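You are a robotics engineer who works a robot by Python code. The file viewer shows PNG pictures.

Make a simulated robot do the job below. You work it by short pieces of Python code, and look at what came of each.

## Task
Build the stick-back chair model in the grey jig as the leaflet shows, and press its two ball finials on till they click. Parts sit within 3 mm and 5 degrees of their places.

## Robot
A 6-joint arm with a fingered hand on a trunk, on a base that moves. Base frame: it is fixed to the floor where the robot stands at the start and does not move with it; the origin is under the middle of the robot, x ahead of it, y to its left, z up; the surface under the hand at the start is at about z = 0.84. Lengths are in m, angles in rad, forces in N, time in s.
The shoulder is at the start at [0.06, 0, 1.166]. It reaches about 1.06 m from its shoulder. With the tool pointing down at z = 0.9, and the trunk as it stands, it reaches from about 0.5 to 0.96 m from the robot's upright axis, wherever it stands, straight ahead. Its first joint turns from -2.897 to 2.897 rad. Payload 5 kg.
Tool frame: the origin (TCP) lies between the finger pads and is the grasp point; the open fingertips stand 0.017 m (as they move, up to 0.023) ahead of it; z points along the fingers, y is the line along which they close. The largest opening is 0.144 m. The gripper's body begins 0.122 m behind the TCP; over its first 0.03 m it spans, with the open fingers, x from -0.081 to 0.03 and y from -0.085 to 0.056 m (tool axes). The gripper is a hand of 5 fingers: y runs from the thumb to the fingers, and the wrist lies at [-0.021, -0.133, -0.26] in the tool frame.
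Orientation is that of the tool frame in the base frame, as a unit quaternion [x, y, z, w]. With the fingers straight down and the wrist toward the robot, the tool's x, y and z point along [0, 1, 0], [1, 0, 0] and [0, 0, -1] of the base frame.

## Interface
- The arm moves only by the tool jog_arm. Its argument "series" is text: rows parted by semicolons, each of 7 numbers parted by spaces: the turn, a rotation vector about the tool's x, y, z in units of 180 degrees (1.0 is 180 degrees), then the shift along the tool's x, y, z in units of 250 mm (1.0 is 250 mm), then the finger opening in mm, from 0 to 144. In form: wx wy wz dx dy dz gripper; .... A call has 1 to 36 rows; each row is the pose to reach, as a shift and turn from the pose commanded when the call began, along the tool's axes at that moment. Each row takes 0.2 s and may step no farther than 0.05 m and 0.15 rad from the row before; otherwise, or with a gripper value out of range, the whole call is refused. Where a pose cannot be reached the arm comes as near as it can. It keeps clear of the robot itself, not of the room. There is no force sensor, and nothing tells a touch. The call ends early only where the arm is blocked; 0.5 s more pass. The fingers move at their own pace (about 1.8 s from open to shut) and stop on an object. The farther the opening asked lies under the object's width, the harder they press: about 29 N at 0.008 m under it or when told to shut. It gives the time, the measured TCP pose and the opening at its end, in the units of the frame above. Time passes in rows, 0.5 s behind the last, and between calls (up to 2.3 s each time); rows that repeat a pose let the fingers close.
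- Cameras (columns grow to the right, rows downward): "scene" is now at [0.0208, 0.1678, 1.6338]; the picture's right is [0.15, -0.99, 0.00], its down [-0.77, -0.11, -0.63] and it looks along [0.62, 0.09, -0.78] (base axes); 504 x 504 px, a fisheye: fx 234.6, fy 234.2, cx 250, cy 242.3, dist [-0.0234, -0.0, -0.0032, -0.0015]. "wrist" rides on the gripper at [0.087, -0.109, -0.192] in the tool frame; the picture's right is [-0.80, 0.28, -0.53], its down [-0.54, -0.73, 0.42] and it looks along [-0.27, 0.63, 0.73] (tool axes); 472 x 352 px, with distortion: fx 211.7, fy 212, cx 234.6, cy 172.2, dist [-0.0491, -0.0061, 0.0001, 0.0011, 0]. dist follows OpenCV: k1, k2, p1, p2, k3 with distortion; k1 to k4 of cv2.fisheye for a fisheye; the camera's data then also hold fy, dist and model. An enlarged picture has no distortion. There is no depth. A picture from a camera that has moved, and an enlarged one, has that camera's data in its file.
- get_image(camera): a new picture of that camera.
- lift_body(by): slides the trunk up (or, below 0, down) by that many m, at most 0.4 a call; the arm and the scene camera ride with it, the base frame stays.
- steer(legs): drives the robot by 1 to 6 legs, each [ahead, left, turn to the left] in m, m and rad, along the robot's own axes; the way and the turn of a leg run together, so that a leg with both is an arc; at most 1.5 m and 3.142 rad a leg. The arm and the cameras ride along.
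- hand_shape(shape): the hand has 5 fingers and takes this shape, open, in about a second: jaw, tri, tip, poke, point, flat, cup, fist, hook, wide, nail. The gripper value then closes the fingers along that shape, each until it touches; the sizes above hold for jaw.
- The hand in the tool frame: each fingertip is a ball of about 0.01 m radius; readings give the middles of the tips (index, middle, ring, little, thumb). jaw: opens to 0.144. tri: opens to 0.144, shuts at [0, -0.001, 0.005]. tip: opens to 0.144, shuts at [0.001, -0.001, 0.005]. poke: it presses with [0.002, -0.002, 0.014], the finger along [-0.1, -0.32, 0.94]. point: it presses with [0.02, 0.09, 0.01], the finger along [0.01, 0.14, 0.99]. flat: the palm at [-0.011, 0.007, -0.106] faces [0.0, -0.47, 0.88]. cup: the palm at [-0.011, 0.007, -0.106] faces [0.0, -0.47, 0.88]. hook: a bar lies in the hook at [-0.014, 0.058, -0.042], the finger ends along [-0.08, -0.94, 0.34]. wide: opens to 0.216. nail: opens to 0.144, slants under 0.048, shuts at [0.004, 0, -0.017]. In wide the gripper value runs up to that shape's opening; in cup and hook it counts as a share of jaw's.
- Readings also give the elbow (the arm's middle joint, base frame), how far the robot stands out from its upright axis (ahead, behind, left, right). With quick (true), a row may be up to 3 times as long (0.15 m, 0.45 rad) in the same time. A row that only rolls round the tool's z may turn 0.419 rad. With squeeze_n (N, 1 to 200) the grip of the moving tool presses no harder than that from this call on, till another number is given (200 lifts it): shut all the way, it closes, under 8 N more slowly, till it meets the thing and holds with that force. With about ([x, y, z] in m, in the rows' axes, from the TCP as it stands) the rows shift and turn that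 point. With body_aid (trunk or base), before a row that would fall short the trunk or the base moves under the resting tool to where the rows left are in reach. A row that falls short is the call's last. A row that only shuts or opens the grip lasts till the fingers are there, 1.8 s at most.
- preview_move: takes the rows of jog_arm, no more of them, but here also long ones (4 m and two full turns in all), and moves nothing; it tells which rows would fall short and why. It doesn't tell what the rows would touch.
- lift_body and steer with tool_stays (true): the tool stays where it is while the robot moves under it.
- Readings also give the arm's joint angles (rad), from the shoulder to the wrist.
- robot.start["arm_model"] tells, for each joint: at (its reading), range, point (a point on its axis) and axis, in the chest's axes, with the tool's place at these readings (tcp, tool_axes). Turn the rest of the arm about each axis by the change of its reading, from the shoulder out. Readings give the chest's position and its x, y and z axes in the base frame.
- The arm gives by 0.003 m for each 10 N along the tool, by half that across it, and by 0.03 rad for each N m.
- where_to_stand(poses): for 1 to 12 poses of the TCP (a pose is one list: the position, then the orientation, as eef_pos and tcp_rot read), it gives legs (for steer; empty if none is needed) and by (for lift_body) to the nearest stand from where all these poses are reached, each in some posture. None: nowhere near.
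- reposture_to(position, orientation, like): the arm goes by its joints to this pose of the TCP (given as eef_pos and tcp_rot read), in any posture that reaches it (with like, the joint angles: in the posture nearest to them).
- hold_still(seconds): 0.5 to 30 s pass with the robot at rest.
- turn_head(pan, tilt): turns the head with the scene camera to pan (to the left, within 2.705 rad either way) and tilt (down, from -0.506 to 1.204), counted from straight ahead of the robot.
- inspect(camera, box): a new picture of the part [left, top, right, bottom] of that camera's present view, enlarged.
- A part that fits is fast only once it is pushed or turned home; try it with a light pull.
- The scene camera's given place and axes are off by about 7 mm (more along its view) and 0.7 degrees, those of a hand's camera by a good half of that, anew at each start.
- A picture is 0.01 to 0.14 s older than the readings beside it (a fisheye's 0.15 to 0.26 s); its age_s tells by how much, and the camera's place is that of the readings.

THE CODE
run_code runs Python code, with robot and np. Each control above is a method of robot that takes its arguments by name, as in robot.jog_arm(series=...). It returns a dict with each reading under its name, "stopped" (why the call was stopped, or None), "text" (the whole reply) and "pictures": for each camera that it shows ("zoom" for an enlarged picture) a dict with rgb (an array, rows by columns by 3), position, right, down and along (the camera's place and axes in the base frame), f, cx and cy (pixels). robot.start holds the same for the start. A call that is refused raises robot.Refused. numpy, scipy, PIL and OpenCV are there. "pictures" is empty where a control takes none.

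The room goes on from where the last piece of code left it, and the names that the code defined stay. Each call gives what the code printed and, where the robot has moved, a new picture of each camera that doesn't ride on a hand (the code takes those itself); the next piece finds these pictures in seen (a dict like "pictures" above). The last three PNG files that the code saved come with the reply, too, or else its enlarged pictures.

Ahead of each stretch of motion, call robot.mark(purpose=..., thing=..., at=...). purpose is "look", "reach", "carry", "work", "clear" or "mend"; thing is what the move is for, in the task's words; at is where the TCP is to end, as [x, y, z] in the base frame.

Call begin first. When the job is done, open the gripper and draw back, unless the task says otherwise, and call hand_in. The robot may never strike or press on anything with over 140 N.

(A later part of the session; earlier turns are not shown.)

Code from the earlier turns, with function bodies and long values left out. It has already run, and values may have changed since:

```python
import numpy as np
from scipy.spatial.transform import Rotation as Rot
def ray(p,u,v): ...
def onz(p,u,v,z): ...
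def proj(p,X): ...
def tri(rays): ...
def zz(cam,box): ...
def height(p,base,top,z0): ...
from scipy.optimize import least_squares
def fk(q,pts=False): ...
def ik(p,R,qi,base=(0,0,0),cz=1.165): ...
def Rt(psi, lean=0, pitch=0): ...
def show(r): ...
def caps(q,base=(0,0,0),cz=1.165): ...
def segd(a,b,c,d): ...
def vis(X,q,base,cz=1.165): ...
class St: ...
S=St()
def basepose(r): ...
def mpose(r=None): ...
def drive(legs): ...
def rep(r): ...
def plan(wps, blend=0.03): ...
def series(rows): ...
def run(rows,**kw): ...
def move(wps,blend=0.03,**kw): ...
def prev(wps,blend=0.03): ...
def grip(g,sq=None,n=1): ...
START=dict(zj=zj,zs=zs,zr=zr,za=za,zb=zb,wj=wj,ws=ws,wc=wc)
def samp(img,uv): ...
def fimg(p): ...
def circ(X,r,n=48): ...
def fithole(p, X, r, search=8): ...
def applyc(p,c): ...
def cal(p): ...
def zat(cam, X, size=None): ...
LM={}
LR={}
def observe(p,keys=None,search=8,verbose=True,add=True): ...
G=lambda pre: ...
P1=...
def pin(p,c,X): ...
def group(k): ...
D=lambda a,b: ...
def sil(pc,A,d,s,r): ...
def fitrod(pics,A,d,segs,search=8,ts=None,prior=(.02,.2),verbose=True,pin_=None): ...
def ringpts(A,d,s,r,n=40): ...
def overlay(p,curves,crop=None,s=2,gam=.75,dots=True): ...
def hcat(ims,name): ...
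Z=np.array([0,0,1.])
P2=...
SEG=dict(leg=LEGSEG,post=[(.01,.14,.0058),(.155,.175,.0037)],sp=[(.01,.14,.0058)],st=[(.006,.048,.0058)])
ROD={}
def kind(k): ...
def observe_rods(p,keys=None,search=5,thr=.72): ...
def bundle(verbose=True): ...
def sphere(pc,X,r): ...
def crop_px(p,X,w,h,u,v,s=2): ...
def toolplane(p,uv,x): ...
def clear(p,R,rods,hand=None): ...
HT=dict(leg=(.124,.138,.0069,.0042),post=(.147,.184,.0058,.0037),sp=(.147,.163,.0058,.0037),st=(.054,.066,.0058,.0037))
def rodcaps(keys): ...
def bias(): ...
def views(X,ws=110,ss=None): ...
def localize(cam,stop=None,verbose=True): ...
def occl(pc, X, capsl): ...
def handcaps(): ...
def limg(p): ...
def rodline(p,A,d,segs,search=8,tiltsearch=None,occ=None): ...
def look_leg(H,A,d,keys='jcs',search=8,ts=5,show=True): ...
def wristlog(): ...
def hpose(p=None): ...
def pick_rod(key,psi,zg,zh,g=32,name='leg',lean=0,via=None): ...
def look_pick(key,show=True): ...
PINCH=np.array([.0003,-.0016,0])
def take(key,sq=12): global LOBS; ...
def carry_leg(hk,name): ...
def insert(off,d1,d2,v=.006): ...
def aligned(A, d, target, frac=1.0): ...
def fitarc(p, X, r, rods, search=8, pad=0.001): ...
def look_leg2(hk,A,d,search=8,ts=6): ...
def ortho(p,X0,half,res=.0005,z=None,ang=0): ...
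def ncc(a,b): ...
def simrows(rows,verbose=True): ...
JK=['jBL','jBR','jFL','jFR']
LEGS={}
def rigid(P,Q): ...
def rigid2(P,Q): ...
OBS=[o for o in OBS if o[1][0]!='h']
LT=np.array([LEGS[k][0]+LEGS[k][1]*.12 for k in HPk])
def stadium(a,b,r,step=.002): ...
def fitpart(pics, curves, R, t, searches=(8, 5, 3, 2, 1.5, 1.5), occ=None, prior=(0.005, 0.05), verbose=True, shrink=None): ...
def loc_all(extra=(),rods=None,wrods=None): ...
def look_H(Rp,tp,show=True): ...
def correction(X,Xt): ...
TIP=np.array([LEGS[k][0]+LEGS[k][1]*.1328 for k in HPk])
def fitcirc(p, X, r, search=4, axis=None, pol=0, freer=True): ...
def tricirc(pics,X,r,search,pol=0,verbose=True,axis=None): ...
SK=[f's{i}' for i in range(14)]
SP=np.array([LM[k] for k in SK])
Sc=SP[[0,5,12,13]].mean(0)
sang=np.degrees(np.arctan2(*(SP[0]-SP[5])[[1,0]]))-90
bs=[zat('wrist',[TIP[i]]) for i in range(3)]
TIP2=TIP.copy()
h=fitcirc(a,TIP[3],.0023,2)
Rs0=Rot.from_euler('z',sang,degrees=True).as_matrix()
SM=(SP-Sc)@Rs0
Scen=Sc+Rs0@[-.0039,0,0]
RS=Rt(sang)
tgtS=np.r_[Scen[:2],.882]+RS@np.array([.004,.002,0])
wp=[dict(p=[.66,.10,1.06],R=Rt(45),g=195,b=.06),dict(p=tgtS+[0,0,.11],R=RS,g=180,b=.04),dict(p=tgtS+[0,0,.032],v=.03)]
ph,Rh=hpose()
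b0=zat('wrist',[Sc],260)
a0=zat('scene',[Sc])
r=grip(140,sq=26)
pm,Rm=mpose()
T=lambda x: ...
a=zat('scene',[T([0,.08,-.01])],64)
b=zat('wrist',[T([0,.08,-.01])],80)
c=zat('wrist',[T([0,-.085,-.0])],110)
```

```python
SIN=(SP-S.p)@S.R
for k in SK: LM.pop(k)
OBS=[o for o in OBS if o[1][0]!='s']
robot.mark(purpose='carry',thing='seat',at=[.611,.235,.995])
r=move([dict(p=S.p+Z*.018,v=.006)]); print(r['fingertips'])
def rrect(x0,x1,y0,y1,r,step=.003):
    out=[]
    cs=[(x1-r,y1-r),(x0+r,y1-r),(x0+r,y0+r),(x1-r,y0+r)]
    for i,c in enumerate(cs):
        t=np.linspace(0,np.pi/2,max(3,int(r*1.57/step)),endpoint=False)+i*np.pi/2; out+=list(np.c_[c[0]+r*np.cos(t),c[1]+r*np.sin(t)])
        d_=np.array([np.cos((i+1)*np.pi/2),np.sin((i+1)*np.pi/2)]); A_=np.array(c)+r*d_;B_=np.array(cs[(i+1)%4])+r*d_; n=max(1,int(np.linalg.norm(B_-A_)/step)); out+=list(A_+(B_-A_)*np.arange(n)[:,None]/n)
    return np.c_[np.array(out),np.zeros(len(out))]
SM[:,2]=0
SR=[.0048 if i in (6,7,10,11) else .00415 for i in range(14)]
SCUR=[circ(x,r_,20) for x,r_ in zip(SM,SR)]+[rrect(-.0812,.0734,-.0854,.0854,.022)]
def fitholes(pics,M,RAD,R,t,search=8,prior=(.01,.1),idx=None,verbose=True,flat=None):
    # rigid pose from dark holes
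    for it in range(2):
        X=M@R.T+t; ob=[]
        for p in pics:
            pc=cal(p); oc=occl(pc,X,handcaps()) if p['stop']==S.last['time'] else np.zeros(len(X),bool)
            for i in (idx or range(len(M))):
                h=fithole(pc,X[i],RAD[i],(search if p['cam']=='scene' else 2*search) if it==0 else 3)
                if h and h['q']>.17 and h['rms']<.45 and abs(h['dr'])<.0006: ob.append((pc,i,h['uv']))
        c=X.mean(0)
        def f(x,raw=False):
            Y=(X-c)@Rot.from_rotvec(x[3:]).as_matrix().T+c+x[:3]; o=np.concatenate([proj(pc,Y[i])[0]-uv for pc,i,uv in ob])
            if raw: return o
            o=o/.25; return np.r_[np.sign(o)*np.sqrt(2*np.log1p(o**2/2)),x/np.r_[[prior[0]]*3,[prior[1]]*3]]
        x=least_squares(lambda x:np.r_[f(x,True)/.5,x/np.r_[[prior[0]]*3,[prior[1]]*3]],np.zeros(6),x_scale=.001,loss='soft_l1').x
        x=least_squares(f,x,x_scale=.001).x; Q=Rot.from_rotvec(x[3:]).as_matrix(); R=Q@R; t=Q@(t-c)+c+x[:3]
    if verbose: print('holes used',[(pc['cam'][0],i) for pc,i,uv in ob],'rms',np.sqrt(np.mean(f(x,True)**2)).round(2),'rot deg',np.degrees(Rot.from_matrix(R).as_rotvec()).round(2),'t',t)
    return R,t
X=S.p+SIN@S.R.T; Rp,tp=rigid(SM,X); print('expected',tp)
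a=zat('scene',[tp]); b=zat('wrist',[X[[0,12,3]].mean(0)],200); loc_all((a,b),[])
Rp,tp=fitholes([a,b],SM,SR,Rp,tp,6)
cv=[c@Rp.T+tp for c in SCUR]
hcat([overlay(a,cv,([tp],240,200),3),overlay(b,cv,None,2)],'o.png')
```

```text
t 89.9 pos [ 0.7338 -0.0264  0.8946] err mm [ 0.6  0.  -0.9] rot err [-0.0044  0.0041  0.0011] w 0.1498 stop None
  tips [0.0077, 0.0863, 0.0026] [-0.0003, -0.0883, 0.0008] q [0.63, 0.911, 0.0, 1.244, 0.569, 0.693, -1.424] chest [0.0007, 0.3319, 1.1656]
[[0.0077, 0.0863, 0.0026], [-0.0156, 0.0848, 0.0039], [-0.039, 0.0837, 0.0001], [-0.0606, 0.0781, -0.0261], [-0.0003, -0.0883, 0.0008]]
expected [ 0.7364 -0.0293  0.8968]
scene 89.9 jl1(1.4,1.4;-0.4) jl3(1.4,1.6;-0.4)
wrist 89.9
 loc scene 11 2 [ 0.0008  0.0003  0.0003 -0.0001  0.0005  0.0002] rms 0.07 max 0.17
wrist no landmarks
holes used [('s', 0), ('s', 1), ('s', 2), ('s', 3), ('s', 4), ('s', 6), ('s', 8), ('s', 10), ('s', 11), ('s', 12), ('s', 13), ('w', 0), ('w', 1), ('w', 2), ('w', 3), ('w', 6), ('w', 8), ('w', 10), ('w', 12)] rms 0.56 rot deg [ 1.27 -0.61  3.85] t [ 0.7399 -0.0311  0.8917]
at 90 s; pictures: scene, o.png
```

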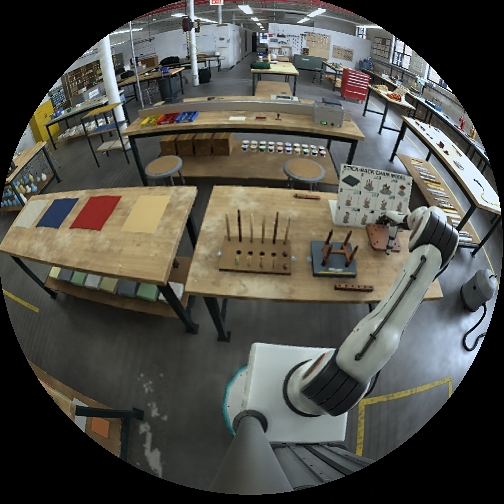

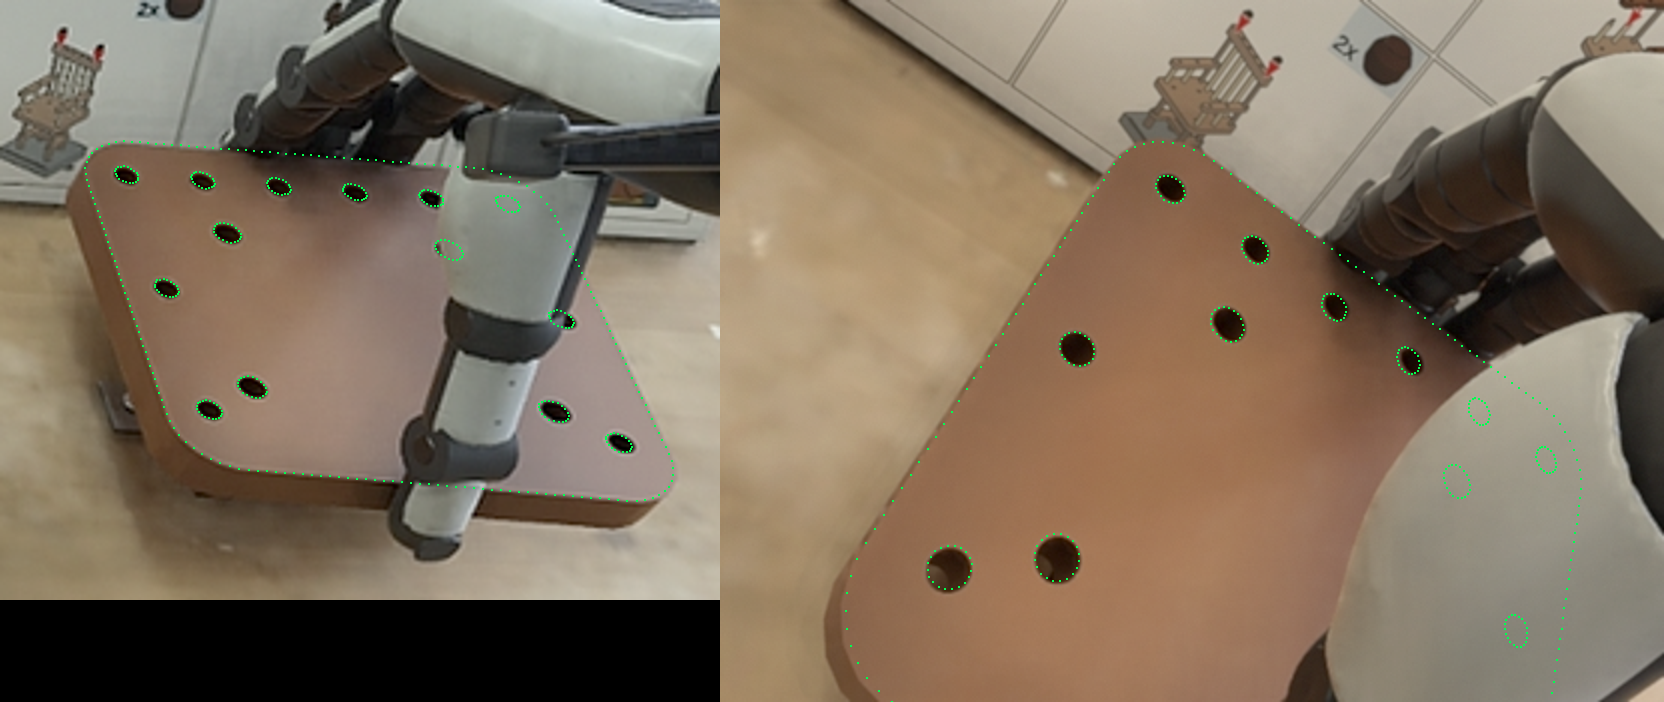

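```python
def inhand(b,M,RAD,R,t):
    R,t=fitholes([b],M,RAD,R,t,6,verbose=False); ph,Rh=hpose(); return Rh.T@R,Rh.T@(t-ph)
Ri,ti=inhand(b,SM,SR,Rp,tp); print('in hand',ti,np.degrees(Rot.from_matrix(Rt(0)@Ri).as_rotvec()))
Rp,tp=fitholes([a],SM,SR,Rp,tp,3)
LEGI=[10,11,6,7]
Rgoal,tgoal=rigid2(SM[LEGI],LT); print(tgoal,np.degrees(Rot.from_matrix(Rgoal).as_rotvec()),(SM[LEGI]@Rgoal.T+tgoal-LT)*1000)
Rn=Rgoal@Ri.T; pn=tgoal+Z*(.0125+.015+.008)-Rn@ti; print(pn,np.degrees(Rot.from_matrix(Rn@S.R.T).as_rotvec()))
wp=[dict(p=S.p+[-.01,0,.07],v=.03,b=.03),dict(p=[.69,.03,1.045],R=Rn,v=.035,b=.05),dict(p=pn+Z*.028,v=.035,b=.02),dict(p=pn,v=.01)]
simrows(plan(wp)); r=move(wp); print(r['fingertips'])
def look_seat(Rp,tp):
    X=SM@Rp.T+tp
    a=zat('scene',[tp-Z*.02]); b=zat('wrist',[X[[0,12,3]].mean(0)],200); loc_all((a,),['jl0','jl1','jl2','jl3'])
    R1,t1=fitholes([a],SM,SR,Rp,tp,7); R2,t2=fitholes([b],SM,SR,Rp,tp,7); ph,Rh=hpose(); print('in hand',Rh.T@(t2-ph),np.degrees(Rot.from_matrix(Rt(0)@Rh.T@R2).as_rotvec()))
    print('scene: holes-legs\n',np.round((SM[LEGI]@R1.T+t1-LT)*1000,2),'\nwrist\n',np.round((SM[LEGI]@R2.T+t2-LT)*1000,2))
    cv=[c@R1.T+t1 for c in SCUR]+[circ(x,.0022,14) for x in TIP]
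    hcat([overlay(a,cv,([tp-Z*.03],280,260),3),overlay(b,cv,None,2)],'o.png'); return R1,t1,R2,t2
R1,t1,R2,t2=look_seat(Rgoal,tgoal+Z*.0355)
```

```text
in hand [-0.0041  0.0028 -0.0006] [ 1.2755  0.0126 -0.4292]
holes used [('s', 0), ('s', 1), ('s', 2), ('s', 3), ('s', 4), ('s', 6), ('s', 8), ('s', 10), ('s', 11), ('s', 12), ('s', 13)] rms 0.08 rot deg [ 1.12 -0.1   3.8 ] t [ 0.7371 -0.0293  0.8944]
[0.6075 0.231  0.9804] [0.     0.     4.0793] [[-0.0859  0.274   0.0233]
 [ 0.1501 -0.1461  0.0235]
 [-0.0248  0.1142 -0.0175]
 [-0.0394 -0.242  -0.0294]]
[0.6044 0.2348 1.0152] [-1.2712 -0.105   0.2745]
rows 16 max joint step 0.1 max err 0.0 end [ 0.3   0.15  0.    2.12  0.59  0.37 -1.06] min|j6| 0.37 j4 1.25 2.12 j7 -1.42 -0.98
t 94.1 pos [0.6059 0.2352 1.0152] err mm [ 1.5  0.4 -0. ] rot err [ 0.001  -0.0004 -0.0009] w 0.1493 stop None
  tips [0.0077, 0.0863, 0.0026] [-0.0003, -0.0883, 0.0008] q [0.298, 0.148, 0.0, 2.115, 0.578, 0.379, -1.052] chest [0.0, 0.3319, 1.1661]
[[0.0077, 0.0863, 0.0026], [-0.0156, 0.0848, 0.0039], [-0.039, 0.0837, 0.0001], [-0.0606, 0.0781, -0.0261], [-0.0003, -0.0883, 0.0008]]
scene 94.1 jl3(1.7,2.2;-0.0)
 loc scene 6 1 [0.0009 0.0004 0.0003 0.0002 0.0005 0.0005] rms 0.09 max 0.24
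 loc wrist 2 0 [-0.0003 -0.0002  0.0001  0.0003 -0.0001  0.0002] rms 0.02 max 0.02
holes used [('s', 0), ('s', 1), ('s', 2), ('s', 6), ('s', 8), ('s', 9), ('s', 10), ('s', 11), ('s', 12), ('s', 13)] rms 0.04 rot deg [-0.39 -0.15  4.25] t [0.6086 0.2323 1.015 ]
holes used [('w', 0), ('w', 1), ('w', 2), ('w', 3), ('w', 6), ('w', 8), ('w', 10), ('w', 12)] rms 0.06 rot deg [-0.2  -0.15  4.27] t [0.6085 0.2311 1.015 ]
in hand [-0.0042  0.0028 -0.0004] [ 0.9166  0.0588 -0.1889]
scene: holes-legs
 [[ 0.85  1.47 34.12]
 [ 1.4   1.07 34.83]
 [ 0.93  1.53 34.34]
 [ 1.16  1.2  34.87]] 
wrist
 [[ 0.74  0.28 34.28]
 [ 1.31 -0.11 34.65]
 [ 0.82  0.37 34.47]
 [ 1.06  0.03 34.75]]
at 94 s; pictures: scene, o.png
```

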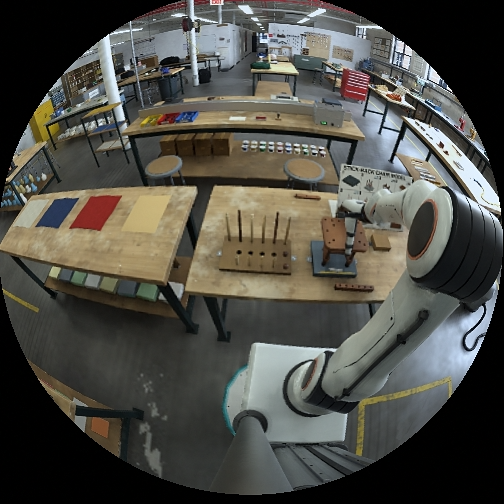

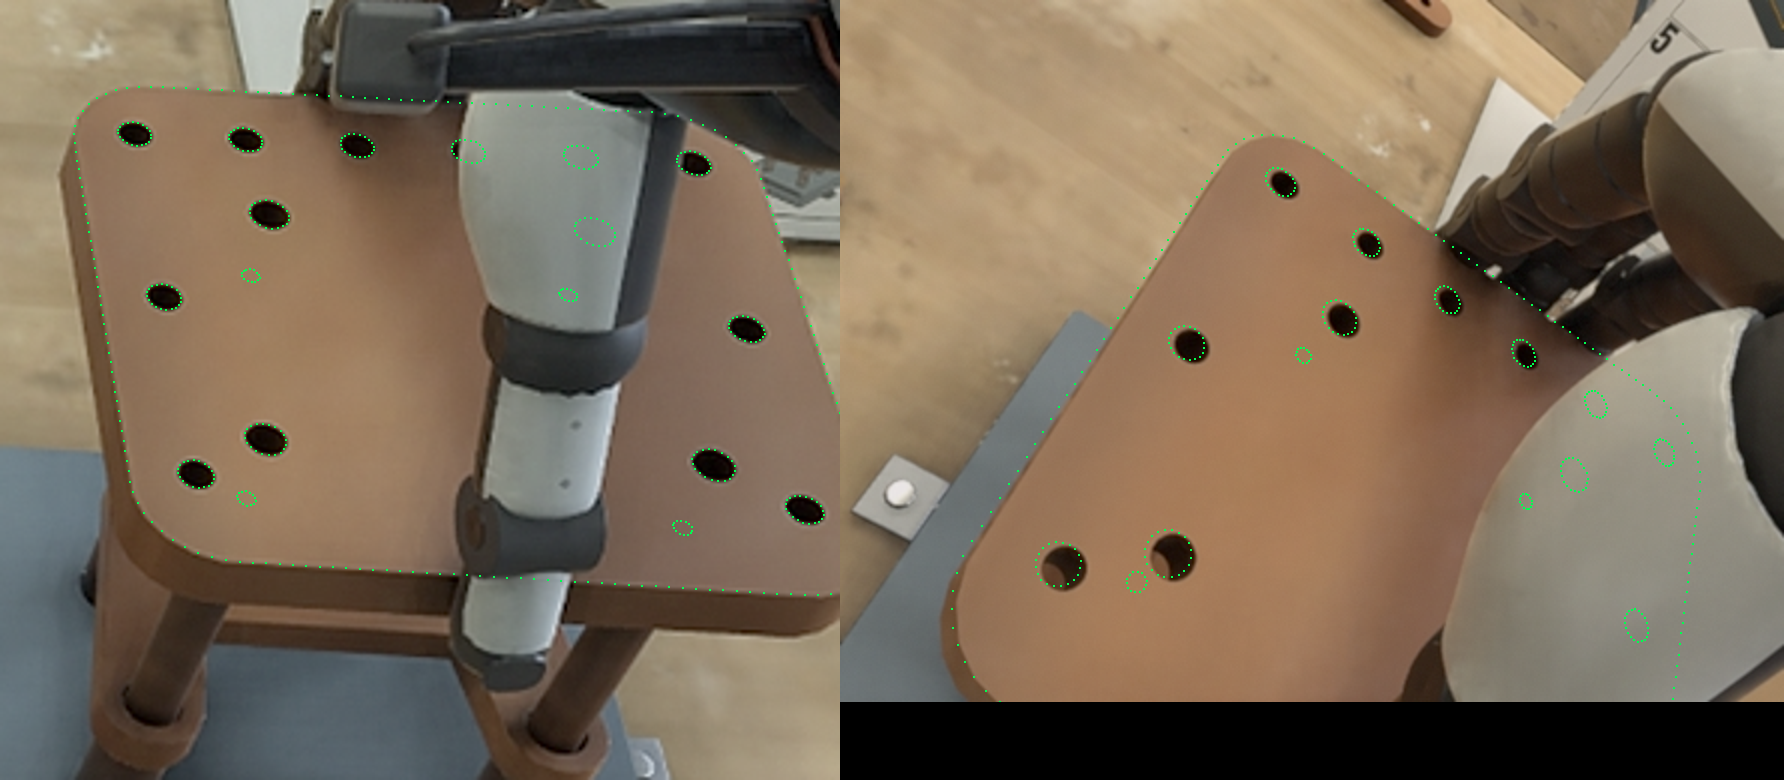

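```python
X=(SM[LEGI]@R1.T+t1+SM[LEGI]@R2.T+t2)/2
p,R,Q,t=correction(X,LT+Z*.021)
move([dict(p=p+Z*.009,R=R,v=.003,b=.001),dict(p=p,v=.003)])
R1,t1,R2,t2=look_seat(Rgoal,tgoal+Z*.021)
```

```text
t 95.6 pos [0.6034 0.2341 1.0027] err mm [0. 0. 1.] rot err [-0.0039 -0.0026  0.0023] w 0.1492 stop None
  tips [0.0077, 0.0863, 0.0026] [0.0005, -0.0889, 0.0016] q [0.302, 0.169, 0.0, 2.128, 0.654, 0.351, -1.122] chest [0.0, 0.3319, 1.1661]
scene 95.6
 loc scene 6 0 [ 0.0007  0.0002  0.0001 -0.0002  0.0005 -0.0001] rms 0.06 max 0.14
 loc wrist 2 0 [ 0.0002 -0.0005  0.0001  0.0005  0.0002 -0.0001] rms 0.04 max 0.07
holes used [('s', 0), ('s', 1), ('s', 2), ('s', 6), ('s', 8), ('s', 9), ('s', 10), ('s', 11), ('s', 12), ('s', 13)] rms 0.04 rot deg [-0.38 -0.15  4.27] t [0.6072 0.2305 1.002 ]
holes used [('w', 0), ('w', 1), ('w', 2), ('w', 3), ('w', 6), ('w', 8), ('w', 10), ('w', 12)] rms 0.05 rot deg [-0.18 -0.13  4.28] t [0.6072 0.2298 1.001 ]
in hand [-0.0042  0.0027 -0.0004] [ 0.9547  0.0773 -0.1885]
scene: holes-legs
 [[-0.52 -0.31 21.14]
 [ 0.05 -0.7  21.84]
 [-0.44 -0.22 21.36]
 [-0.19 -0.56 21.89]] 
wrist
 [[-0.57 -1.06 20.33]
 [ 0.03 -1.46 20.66]
 [-0.48 -0.96 20.48]
 [-0.22 -1.3  20.72]]
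at 96 s; pictures: scene, o.png
```

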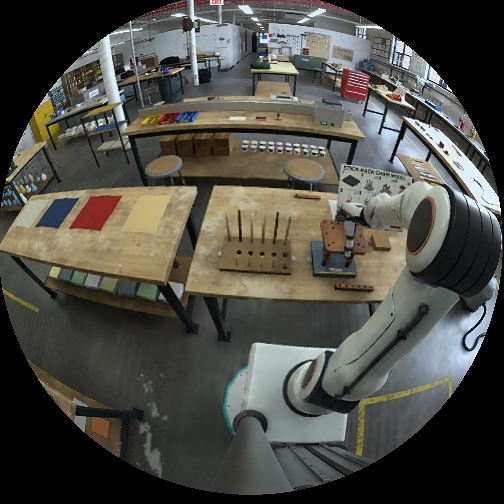

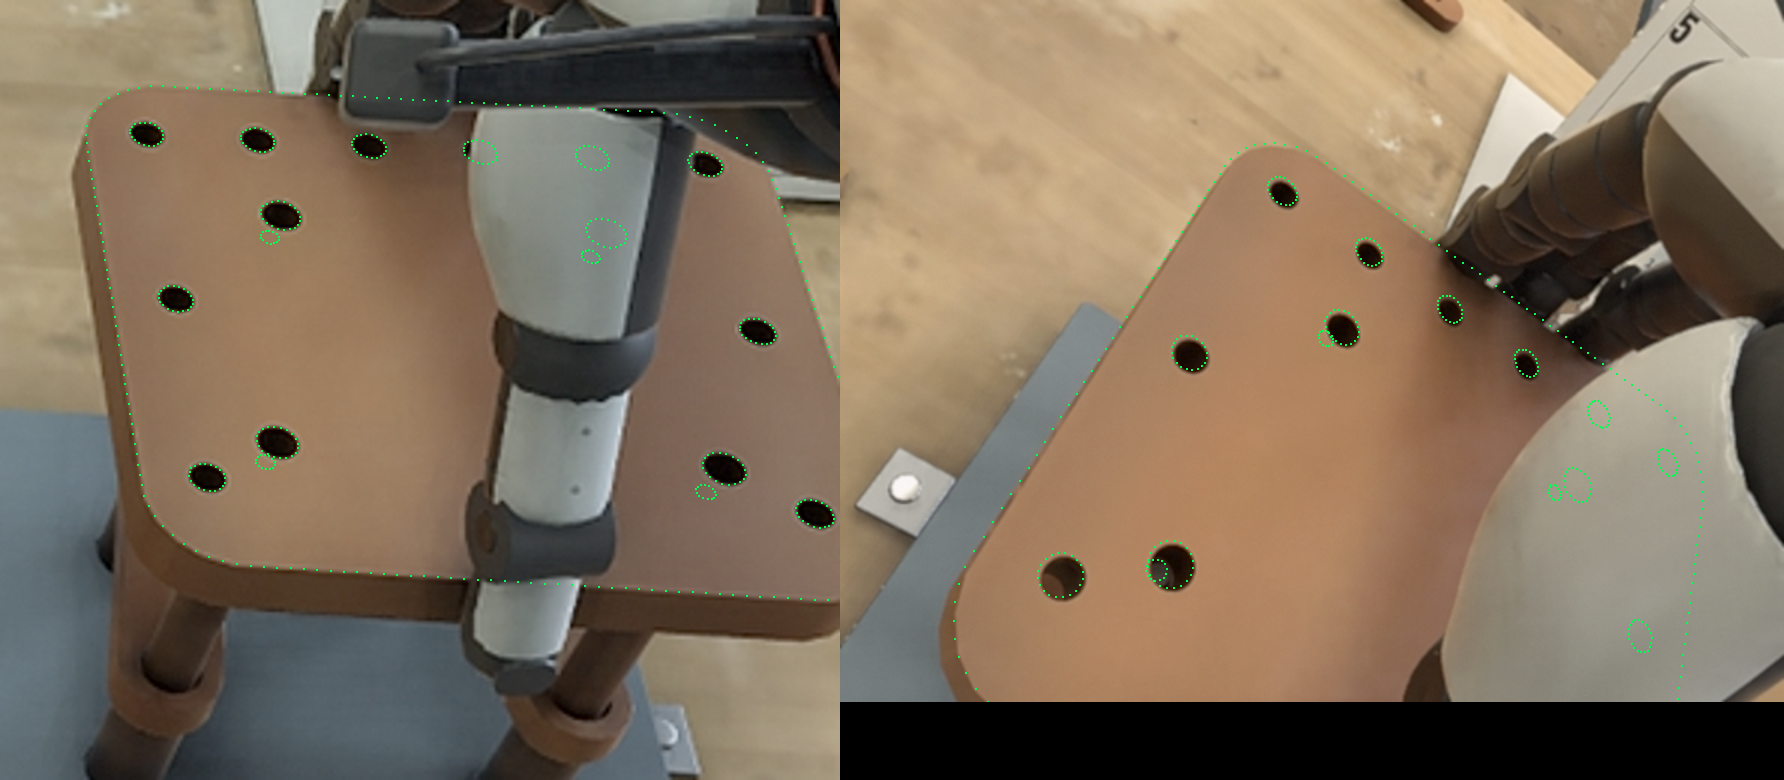

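```python
move([dict(p=S.p+[.0003,.0007,-.0072],v=.003)])
robot.mark(purpose='clear',thing='seat',at=list(S.p+Z*.07))
grip(178)
move([dict(p=S.p+Z*.025,v=.02,b=0),dict(p=S.p+[0,.01,.085],v=.04)])
R1,t1,R2,t2=look_seat(Rgoal,tgoal+Z*.015)
```

```text
t 96.5 pos [0.6038 0.234  0.9944] err mm [ 0.1 -0.8 -0.1] rot err [-0.004   0.0003  0.0022] w 0.1491 stop None
  tips [0.0077, 0.0863, 0.0026] [0.0005, -0.0889, 0.0016] q [0.3, 0.183, 0.0, 2.133, 0.693, 0.335, -1.154] chest [-0.0001, 0.3319, 1.1662]
t 98.0 pos [0.6035 0.2341 0.9941] err mm [-0.2 -0.7 -0.4] rot err [-0.0069  0.0001  0.0022] w 0.1786 stop None
  tips [0.0089, 0.098, -0.0063] [0.0001, -0.099, -0.008] q [0.3, 0.183, 0.0, 2.135, 0.702, 0.333, -1.162] chest [-0.0001, 0.3319, 1.1661]
t 99.4 pos [0.6034 0.2453 1.08  ] err mm [-0.3  0.5  0.5] rot err [-0.0069  0.0001  0.0022] w 0.1781 stop None
  tips [0.0089, 0.098, -0.0063] [0.0001, -0.099, -0.008] q [0.278, 0.045, 0.0, 2.063, 0.312, 0.522, -0.833] chest [-0.0003, 0.332, 1.1661]
scene 99.4
 loc scene 6 0 [ 0.0007  0.0002  0.0002 -0.0002  0.0004 -0.0001] rms 0.06 max 0.15
 loc wrist 4 0 [ 0.0001 -0.0006  0.0006  0.0011  0.0003  0.0003] rms 0.04 max 0.07
holes used [('s', 0), ('s', 1), ('s', 2), ('s', 3), ('s', 4), ('s', 6), ('s', 8), ('s', 10), ('s', 11), ('s', 12), ('s', 13)] rms 0.04 rot deg [-0.16 -0.01  4.28] t [0.6065 0.231  0.9948]
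holes used [('w', 0), ('w', 1), ('w', 2), ('w', 3), ('w', 4), ('w', 6), ('w', 7), ('w', 10), ('w', 12)] rms 0.07 rot deg [0.07 0.06 4.37] t [0.6072 0.2309 0.9942]
in hand [-0.0123  0.0018  0.0832] [ 1.3905  0.21   -0.1641]
scene: holes-legs
 [[-1.22  0.15 14.22]
 [-0.63 -0.25 14.51]
 [-1.14  0.24 14.22]
 [-0.88 -0.09 14.43]] 
wrist
 [[-0.6  -0.04 13.89]
 [ 0.15 -0.42 13.76]
 [-0.51  0.18 13.76]
 [-0.12 -0.15 13.65]]
at 99 s; pictures: scene, o.png
```

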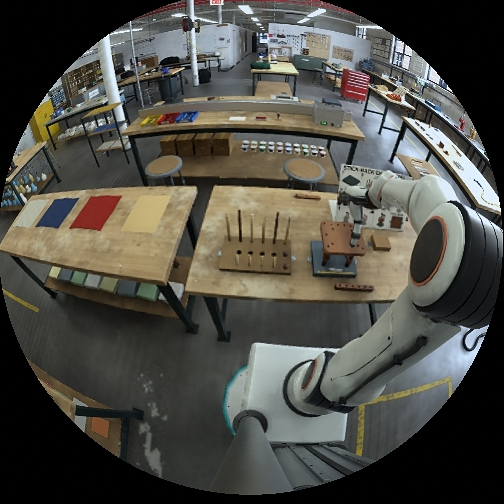

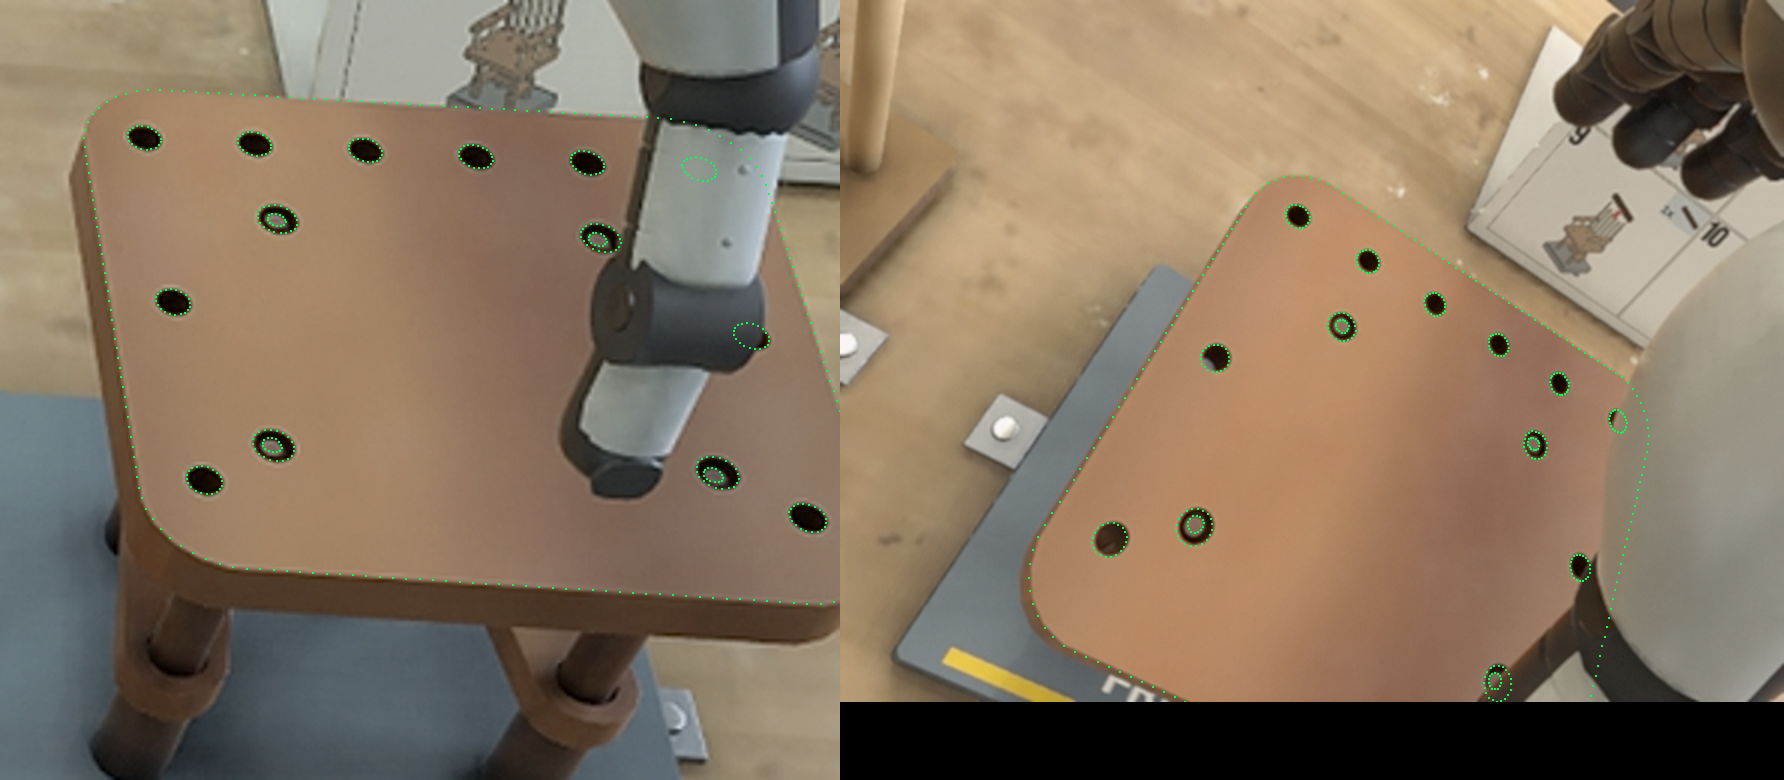

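```python
def setseat(t,yaw):
    global SEAT
    Rz=Rot.from_euler('z',yaw,degrees=True).as_matrix(); SEAT=(Rz,np.array(t))
    for i in range(14): LM[f's{i}']=Rz@SM[i]+t; LR[f's{i}']=SR[i]
setseat([.6069,.2310,.9944],4.3)
for k in JK+[]: LM.pop(k,None)
JIG={k:LEGS[k][0] for k in JK}
OBS=[o for o in OBS if o[1][0]!='j']
for i in range(4): ROD.pop(f'jl{i}')
LOBS=[]
# rack lattice
A0=np.array([.5847,.4874,.8532]); du=np.array([-.00357,.0476,0]); f_=np.array([du[1],-du[0],0])/np.linalg.norm(du)
for i in range(4): LM[f'r{i}']=A0+du*i; LR[f'r{i}']=.0103
for k,i in zip(['sp0','post0','sp1','sp2','post1','sp3'],range(-1,5)): print(k,(ROD[k]-(A0+du*i+f_*.0595))*1000)
a=zat('scene',[[.59,.56,.92]]); b=zat('wrist',[[.62,.47,.93]],150); observe(a,search=6); localize('scene')
for k in ['sp0','post0','sp1','sp2','post1','sp3','st0','st1','st2','st3']:
    A,d,ms=fitrod([START['zr'],P1['r'],P1['wr'],P2['wr2'],a],ROD[k],Z,SEG[kind(k)],search=4,ts=2,prior=(.002,.002)); print(k,(A-ROD[k])*1000)
```

```text
sp0 [2.4754 0.69   0.    ]
post0 [-0.0874 -0.3856  0.    ]
sp1 [-0.1697 -0.2331  0.    ]
sp2 [-0.1464 -0.0336  0.    ]
post1 [0.4662 0.0257 0.    ]
sp3 [2.6245 1.1948 0.    ]
scene 99.4 r0(0.4,1.1;21.1) r1(0.2,1.1;21.1) r2(0.2,1.0;21.1) r3(0.0,1.0;21.2)
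 loc scene 10 0 [ 0.0004  0.0001 -0.0005  0.0005  0.0007  0.0012] rms 0.13 max 0.25
rod [0.6469 0.4439 0.8532] tilt deg [0.06 0.07] res mm [-0.38 -0.33  0.64  0.42 -0.73 -0.62 -0.68 -0.48  0.42  0.59] [s dD+0.4 in0.99 off-0.1,0.1] [s dD-1.4 in1.00 off-1.0,-1.2] [w dD+0.4 in1.00 off-0.1,0.1] [w dD-2.6 in0.63 off-4.6,-5.5] [s dD-1.1 in0.78 off-1.3,-0.9]
sp0 [-3.1812 -1.0896  0.    ]
rod [0.6441 0.4915 0.8532] tilt deg [-0.    0.03] res mm [ 0.13  0.1  -0.1  -0.1  -0.12 -0.09 -0.01 -0.01  0.07  0.11] [s dD-0.0 in1.00 off0.1,0.2] [s dD+0.0 in0.79 off-0.1,0.0] [w dD-0.3 in1.00 off-0.2,-0.1] [w dD-0.4 in0.80 off0.1,0.3] [s dD-0.0 in1.00 off0.1,0.4]
post0 [0.1225 0.0183 0.    ]
rod [0.6408 0.5396 0.8532] tilt deg [-0.09 -0.11] res mm [-0.14  0.07  0.59 -0.25 -0.15 -0.13 -0.1  -0.13 -0.25  0.25] [s dD-0.2 in0.91 off-0.1,0.0] [s dD-0.2 in0.57 off1.2,-0.3] [w dD-0.2 in0.66 off-0.3,-0.4] [w dD+0.5 in0.84 off0.6,0.3] [s dD-0.3 in0.90 off0.1,0.5]
sp1 [0.4596 0.3545 0.    ]
rod [0.6373 0.5877 0.8532] tilt deg [-0.08 -0.38] res mm [-0.32  0.09  1.83 -0.52 -0.62 -0.09 -0.56 -0.12 -0.54  0.28] [s dD-0.1 in0.98 off-0.1,-0.4] [s dD+0.1 in0.44 off3.3,-1.2] [w dD+0.1 in0.76 off-0.9,-0.9] [w dD+0.3 in0.91 off0.4,0.1] [s dD-0.3 in0.86 off0.0,0.0]
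sp2 [0.5132 0.7149 0.    ]
rod [0.6338 0.6346 0.8532] tilt deg [-0.05  0.  ] res mm [-0.03  0.12  0.15 -0.06 -0.   -0.04 -0.17 -0.17  0.05  0.15] [s dD+0.1 in0.84 off-0.1,0.2] [s dD-0.1 in0.83 off0.1,-0.1] [w dD-0.4 in1.00 off-0.1,-0.0] [w dD+0.5 in0.90 off-0.6,-0.9] [s dD-0.1 in1.00 off-0.0,0.2]
post1 [ 0.0175 -0.0817  0.    ]
rod [0.631  0.683  0.8532] tilt deg [-0.03  0.05] res mm [-0.01  0.03  0.08 -0.02 -0.12  0.03] [s dD-0.3 in0.68 off0.8,1.1] [s dD-1.1 in0.78 off0.1,0.2] [s dD-1.0 in0.72 off-0.1,0.3]
sp3 [-1.4236 -0.4121  0.    ]
rod [0.5251 0.4827 0.8532] tilt deg [ 0.01 -0.01] res mm [ 0.08 -0.15 -0.22 -0.19  0.04  0.02  0.06 -0.04  0.19  0.24] [s dD-0.1 in0.97 off0.3,-0.0] [s dD+0.3 in0.86 off0.3,0.3] [w dD+0.5 in0.81 off-0.1,-0.2] [w dD+0.7 in1.00 off0.3,0.2] [s dD+0.5 in0.99 off0.9,1.0]
st0 [0.4065 0.3981 0.    ]
rod [0.5216 0.5304 0.8532] tilt deg [-0.01 -0.01] res mm [ 0.04 -0.04 -0.1  -0.1  -0.04  0.02  0.01 -0.03  0.11  0.08] [s dD+0.1 in0.97 off0.2,0.1] [s dD+0.4 in0.85 off0.3,0.4] [w dD+0.2 in0.92 off-0.2,-0.1] [w dD+0.5 in1.00 off-0.0,-0.1] [s dD+0.3 in0.93 off0.7,0.6]
st1 [0.281  0.3553 0.    ]
rod [0.5183 0.5781 0.8532] tilt deg [0.   0.04] res mm [-0.01 -0.04 -0.11  0.07 -0.05 -0.   -0.01  0.04] [s dD+0.1 in1.00 off0.0,0.0] [s dD+0.4 in0.86 off0.9,1.3] [w dD+0.6 in1.00 off-0.6,-0.7] [s dD+0.4 in0.85 off1.1,1.2]
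st2 [1.0568 0.9049 0.    ]
rod [0.5147 0.6256 0.8532] tilt deg [-0.01  0.06] res mm [ 0.02 -0.02  0.07  0.17 -0.23  0.  ] [s dD+0.1 in0.94 off0.1,0.1] [s dD+0.1 in0.75 off0.6,0.8] [s dD-0.7 in0.93 off0.1,0.6]
st3 [0.4633 0.4454 0.    ]
at 99 s; pictures: 325_zoom.png, 326_zoom.png
```

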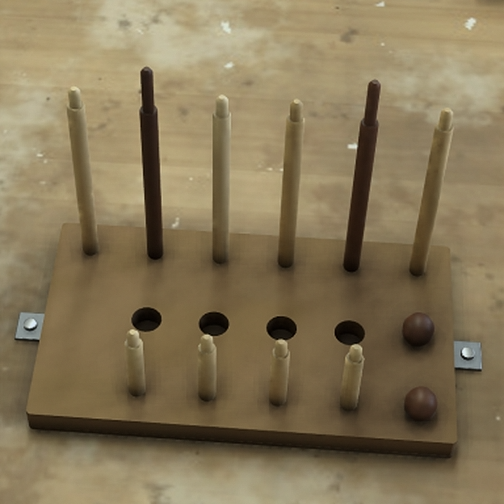

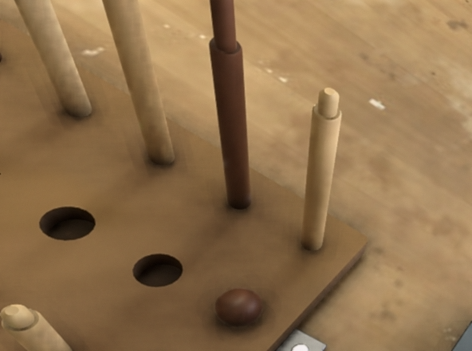

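```python
OBS=[o for o in OBS if o[1][0]!='r']
a3=zat('scene',G('s')); b3=zat('wrist',[LM['s0'],LM['s12'],LM['s3']],150)
for p in (a3,b3): observe(p,[k for k in LM if k[0] in 'sca' and k not in('s6','s7','s10','s11')],search=6)
localize('scene');localize('wrist')
dl=[]
for k in ['r0','r1']:
    hs=[fithole(cal(p),LM[k],.0105,6) for p in (a,b)]; X,e=tri([ray(cal(p),*h['uv']) for p,h in zip((a,b),hs)]); print(k,(X-LM[k])*1000,e); dl.append(X-LM[k])
for i in range(4): LM[f'r{i}']=LM[f'r{i}']+np.mean(dl,0); LR[f'r{i}']=.0105
ZR=LM['r0'][2]
for k,i in zip(['sp0','post0','sp1','sp2','post1','sp3'],range(-1,5)): ROD[k]=A0+du*i+f_*.0597-[0,.0002,0]
for i in range(4): ROD[f'st{i}']=A0+du*i-f_*.0597
robot.mark(purpose='reach',thing='first back post',at=[.644,.4915,1.021])
r=robot.hand_shape(shape='tip'); S.last=r; S.g=144.; rep(r)
R=Rt(-53); tgt=np.r_[ROD['post0'][:2],1.0215]-R@PINCH
wp=[dict(p=np.r_[tgt[:2],1.105],R=R,g=28,b=.04),dict(p=tgt+[0,0,.035],v=.025,b=0),dict(p=tgt,v=.016)]
simrows(plan(wp)); r=move(wp)
def look_pick(key,zg,show=True):
    a=zat('scene',[[.59,.55,.93]]); b=zat('wrist',[np.r_[ROD[key][:2],zg-.03]],110); b2=zat('wrist',G('r'),200)
    for p in (a,b2): observe(p,[k for k in LM if k[0] in 'r'],search=7)
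    observe_rods(a,[k for k in ROD if k[:2]!='sp'],search=5,thr=.8)
    localize('scene');localize('wrist')
    ph,Rh=hpose(); e=ROD[key]-(ph+Rh@PINCH); e[2]=0; print('rod - pinch mm (base)',e*1000,'tool',Rh.T@e*1000,'hand z',ph[2])
    h=HT[kind(key)]; cv=[ringpts(ROD[key],Z,h[0],h[2],20),ringpts(ROD[key],Z,h[1],.002,12),[ph+Rh@(PINCH+[0,0,z]) for z in np.arange(-.02,.02,.002)]]
    if show: hcat([overlay(a,cv,([ph-Z*.03],260,260),2),overlay(b,cv,None,2)],'o.png')
    return e
e=look_pick('post0',1.02)
```

```text
scene 99.4 a1(0.4,-0.7;8.6) a2(0.5,-0.6;8.7) s0(0.5,-0.3;8.3) s1(0.5,-0.3;8.3) s2(0.6,-0.3;8.3) s3(0.8,-0.3;8.3) s4(0.8,-0.3;8.3) s8(0.4,-0.2;8.3) s12(0.3,-0.1;8.3) s13(0.7,-0.2;8.3)
wrist 99.4 s0(0.5,-0.2;8.1) s1(0.3,-0.2;8.1) s2(0.3,-0.4;8.1) s3(0.4,-0.2;8.1) s4(0.4,-0.4;8.0) s12(1.1,-0.3;8.3)
 loc scene 16 0 [ 0.0001 -0.0002  0.0002 -0.0006  0.0009 -0.0001] rms 0.11 max 0.24
 loc wrist 10 0 [-0.0008 -0.0004  0.0004  0.0015  0.0023 -0.0002] rms 0.12 max 0.34
r0 [-0.2394 -0.3388 -1.0774] [0.00017405747623015913, 0.00017405747623000717]
r1 [-0.1536 -0.2199 -1.1955] [0.0001935953125307941, 0.00019359531253098443]
t 100.3 pos [0.6033 0.2451 1.0799] err mm [-0.4  0.3  0.4] rot err [-0.0069  0.0001  0.0022] w 0.1398 stop None
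  tips [0.0012, 0.0792, 0.0047] [0.0018, -0.0832, 0.0032] q [0.278, 0.047, 0.0, 2.063, 0.314, 0.52, -0.833] chest [-0.0003, 0.332, 1.1661]
rows 14 max joint step 0.5 max err 0.0 end [-0.47  0.43  0.    1.71 -1.1   1.2   1.49] min|j6| 0.46 j4 1.65 2.08 j7 -0.7 1.49
t 104.2 pos [0.6468 0.4912 1.0207] err mm [ 1.8  1.  -0.8] rot err [-0.0006  0.0019  0.0015] w 0.0273 stop None
  tips [0.0005, 0.0226, 0.0069] [0.0003, -0.0251, 0.004] q [-0.466, 0.431, 0.0, 1.71, -1.1, 1.204, 1.491] chest [0.0016, 0.3323, 1.1655]
scene 104.2 r0(-1.4,-0.6;21.2) r1(-1.6,-0.7;21.2) r2(-1.7,-0.8;21.2) r3(-2.0,-0.8;21.2)
wrist 104.2 r0(0.2,-3.1;20.8) r1(-0.0,-3.4;20.9) r2(-0.3,-3.6;21.0) r3(-0.6,-3.9;21.0)
scene 104.2 st0(1.1,1.4;+0.5) st1(1.0,1.4;+0.3) post0(1.2,1.8;-0.0) post1(1.6,2.2;-0.1)
 loc scene 4 4 [ 0.0003  0.0002  0.0009 -0.0004  0.0009  0.0005] rms 0.15 max 0.28
 loc wrist 4 0 [-0.0002  0.0024  0.0008 -0.0009 -0.0003 -0.0007] rms 0.08 max 0.17
rod - pinch mm (base) [-0.8355  0.7789  0.    ] tool [-0.1991 -1.1248 -0.0067] hand z 1.0178771294363647
at 104 s; pictures: scene, o.png
```

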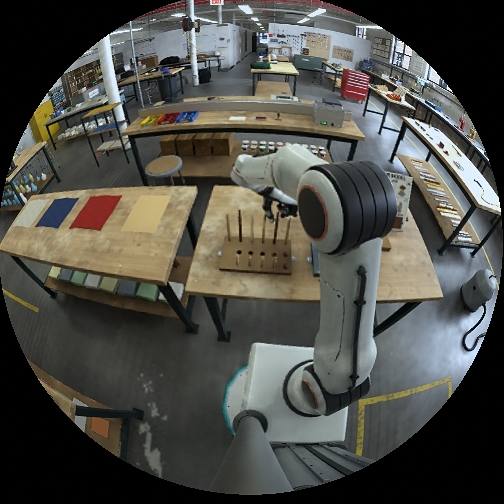

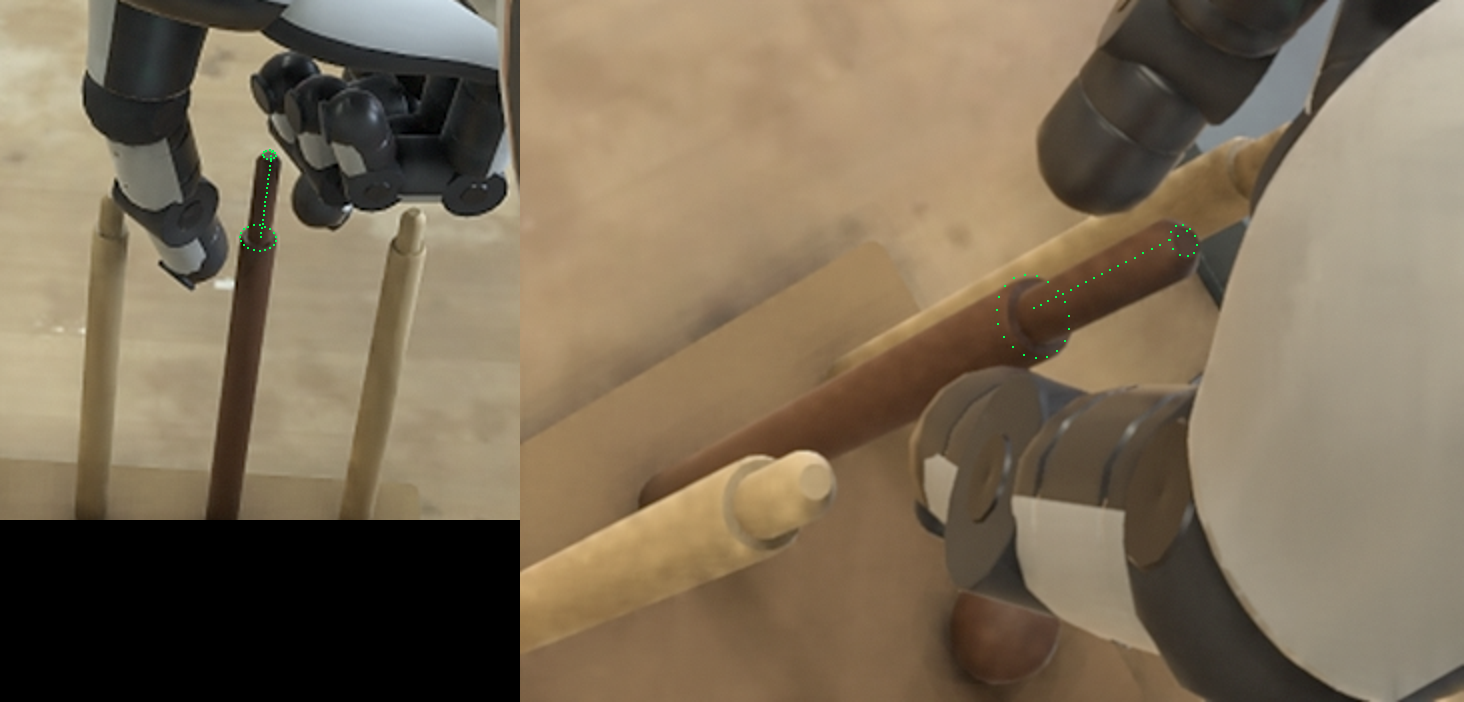

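```python
move([dict(p=S.p+e*.8+Z*.003,g=20,v=.004)])
take('post0',10)
a=zat('scene',[S.p]); b=zat('wrist',[S.p],110)
im1=[overlay(a,[],([S.p-Z*.03],200,200),2),overlay(b,[],None,1)]
hcat(im1,'o2.png')
def carry_rod(hk,name,zhover,zlift,via=(),psi=None):
    H=LM[hk]; R=S.R if psi is None else Rt(psi); tgt=np.r_[H[:2],zhover]-R@PINCH
    robot.mark(purpose='carry',thing=name,at=list(tgt-[0,0,.02]))
    p0=S.p.copy()
    return move([dict(p=p0+[0,0,.02],v=.01,b=0),dict(p=np.r_[p0[:2],zlift],v=.04,b=.02)]+list(via)+[dict(p=np.r_[tgt[:2],max(zlift,zhover+.03)],R=R,b=.02),dict(p=tgt,v=.014)])
carry_rod('s5','first back post',.9944+.186+.010,1.23)
H=LM['s5']
a=zat('scene',[H+Z*.07]); b=zat('wrist',[H+Z*.07],110)
hcat([overlay(a,[],None,2),overlay(b,[],None,2)],'o.png')
```

```text
t 104.9 pos [0.6448 0.4914 1.0238] err mm [ 0.5  0.6 -0.7] rot err [0.     0.     0.0015] w 0.0232 stop None
  tips [0.0002, 0.018, 0.0041] [0.0001, -0.0178, 0.0022] q [-0.468, 0.424, 0.0, 1.714, -1.1, 1.21, 1.489] chest [0.0016, 0.3323, 1.1655]
t 105.6 pos [0.6449 0.4914 1.0236] err mm [ 0.6  0.6 -0.9] rot err [0.     0.     0.0015] w 0.0177 stop None
  tips [0.0009, 0.0182, 0.0046] [0.0004, -0.0172, 0.0051] q [-0.468, 0.424, 0.0, 1.714, -1.1, 1.21, 1.487] chest [0.0016, 0.3323, 1.1655]
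t 110.6 pos [0.6673 0.1641 1.1894] err mm [-1.2 -0.  -1. ] rot err [0.     0.     0.0015] w 0.0 stop None
  tips [0.0023, 0.008, 0.0064] [0.0, -0.0083, 0.0042] q [0.154, 0.195, 0.0, 1.602, -0.852, 1.089, 0.73] chest [-0.0003, 0.3323, 1.1651]
at 111 s; pictures: scene, o2.png, o.png
```

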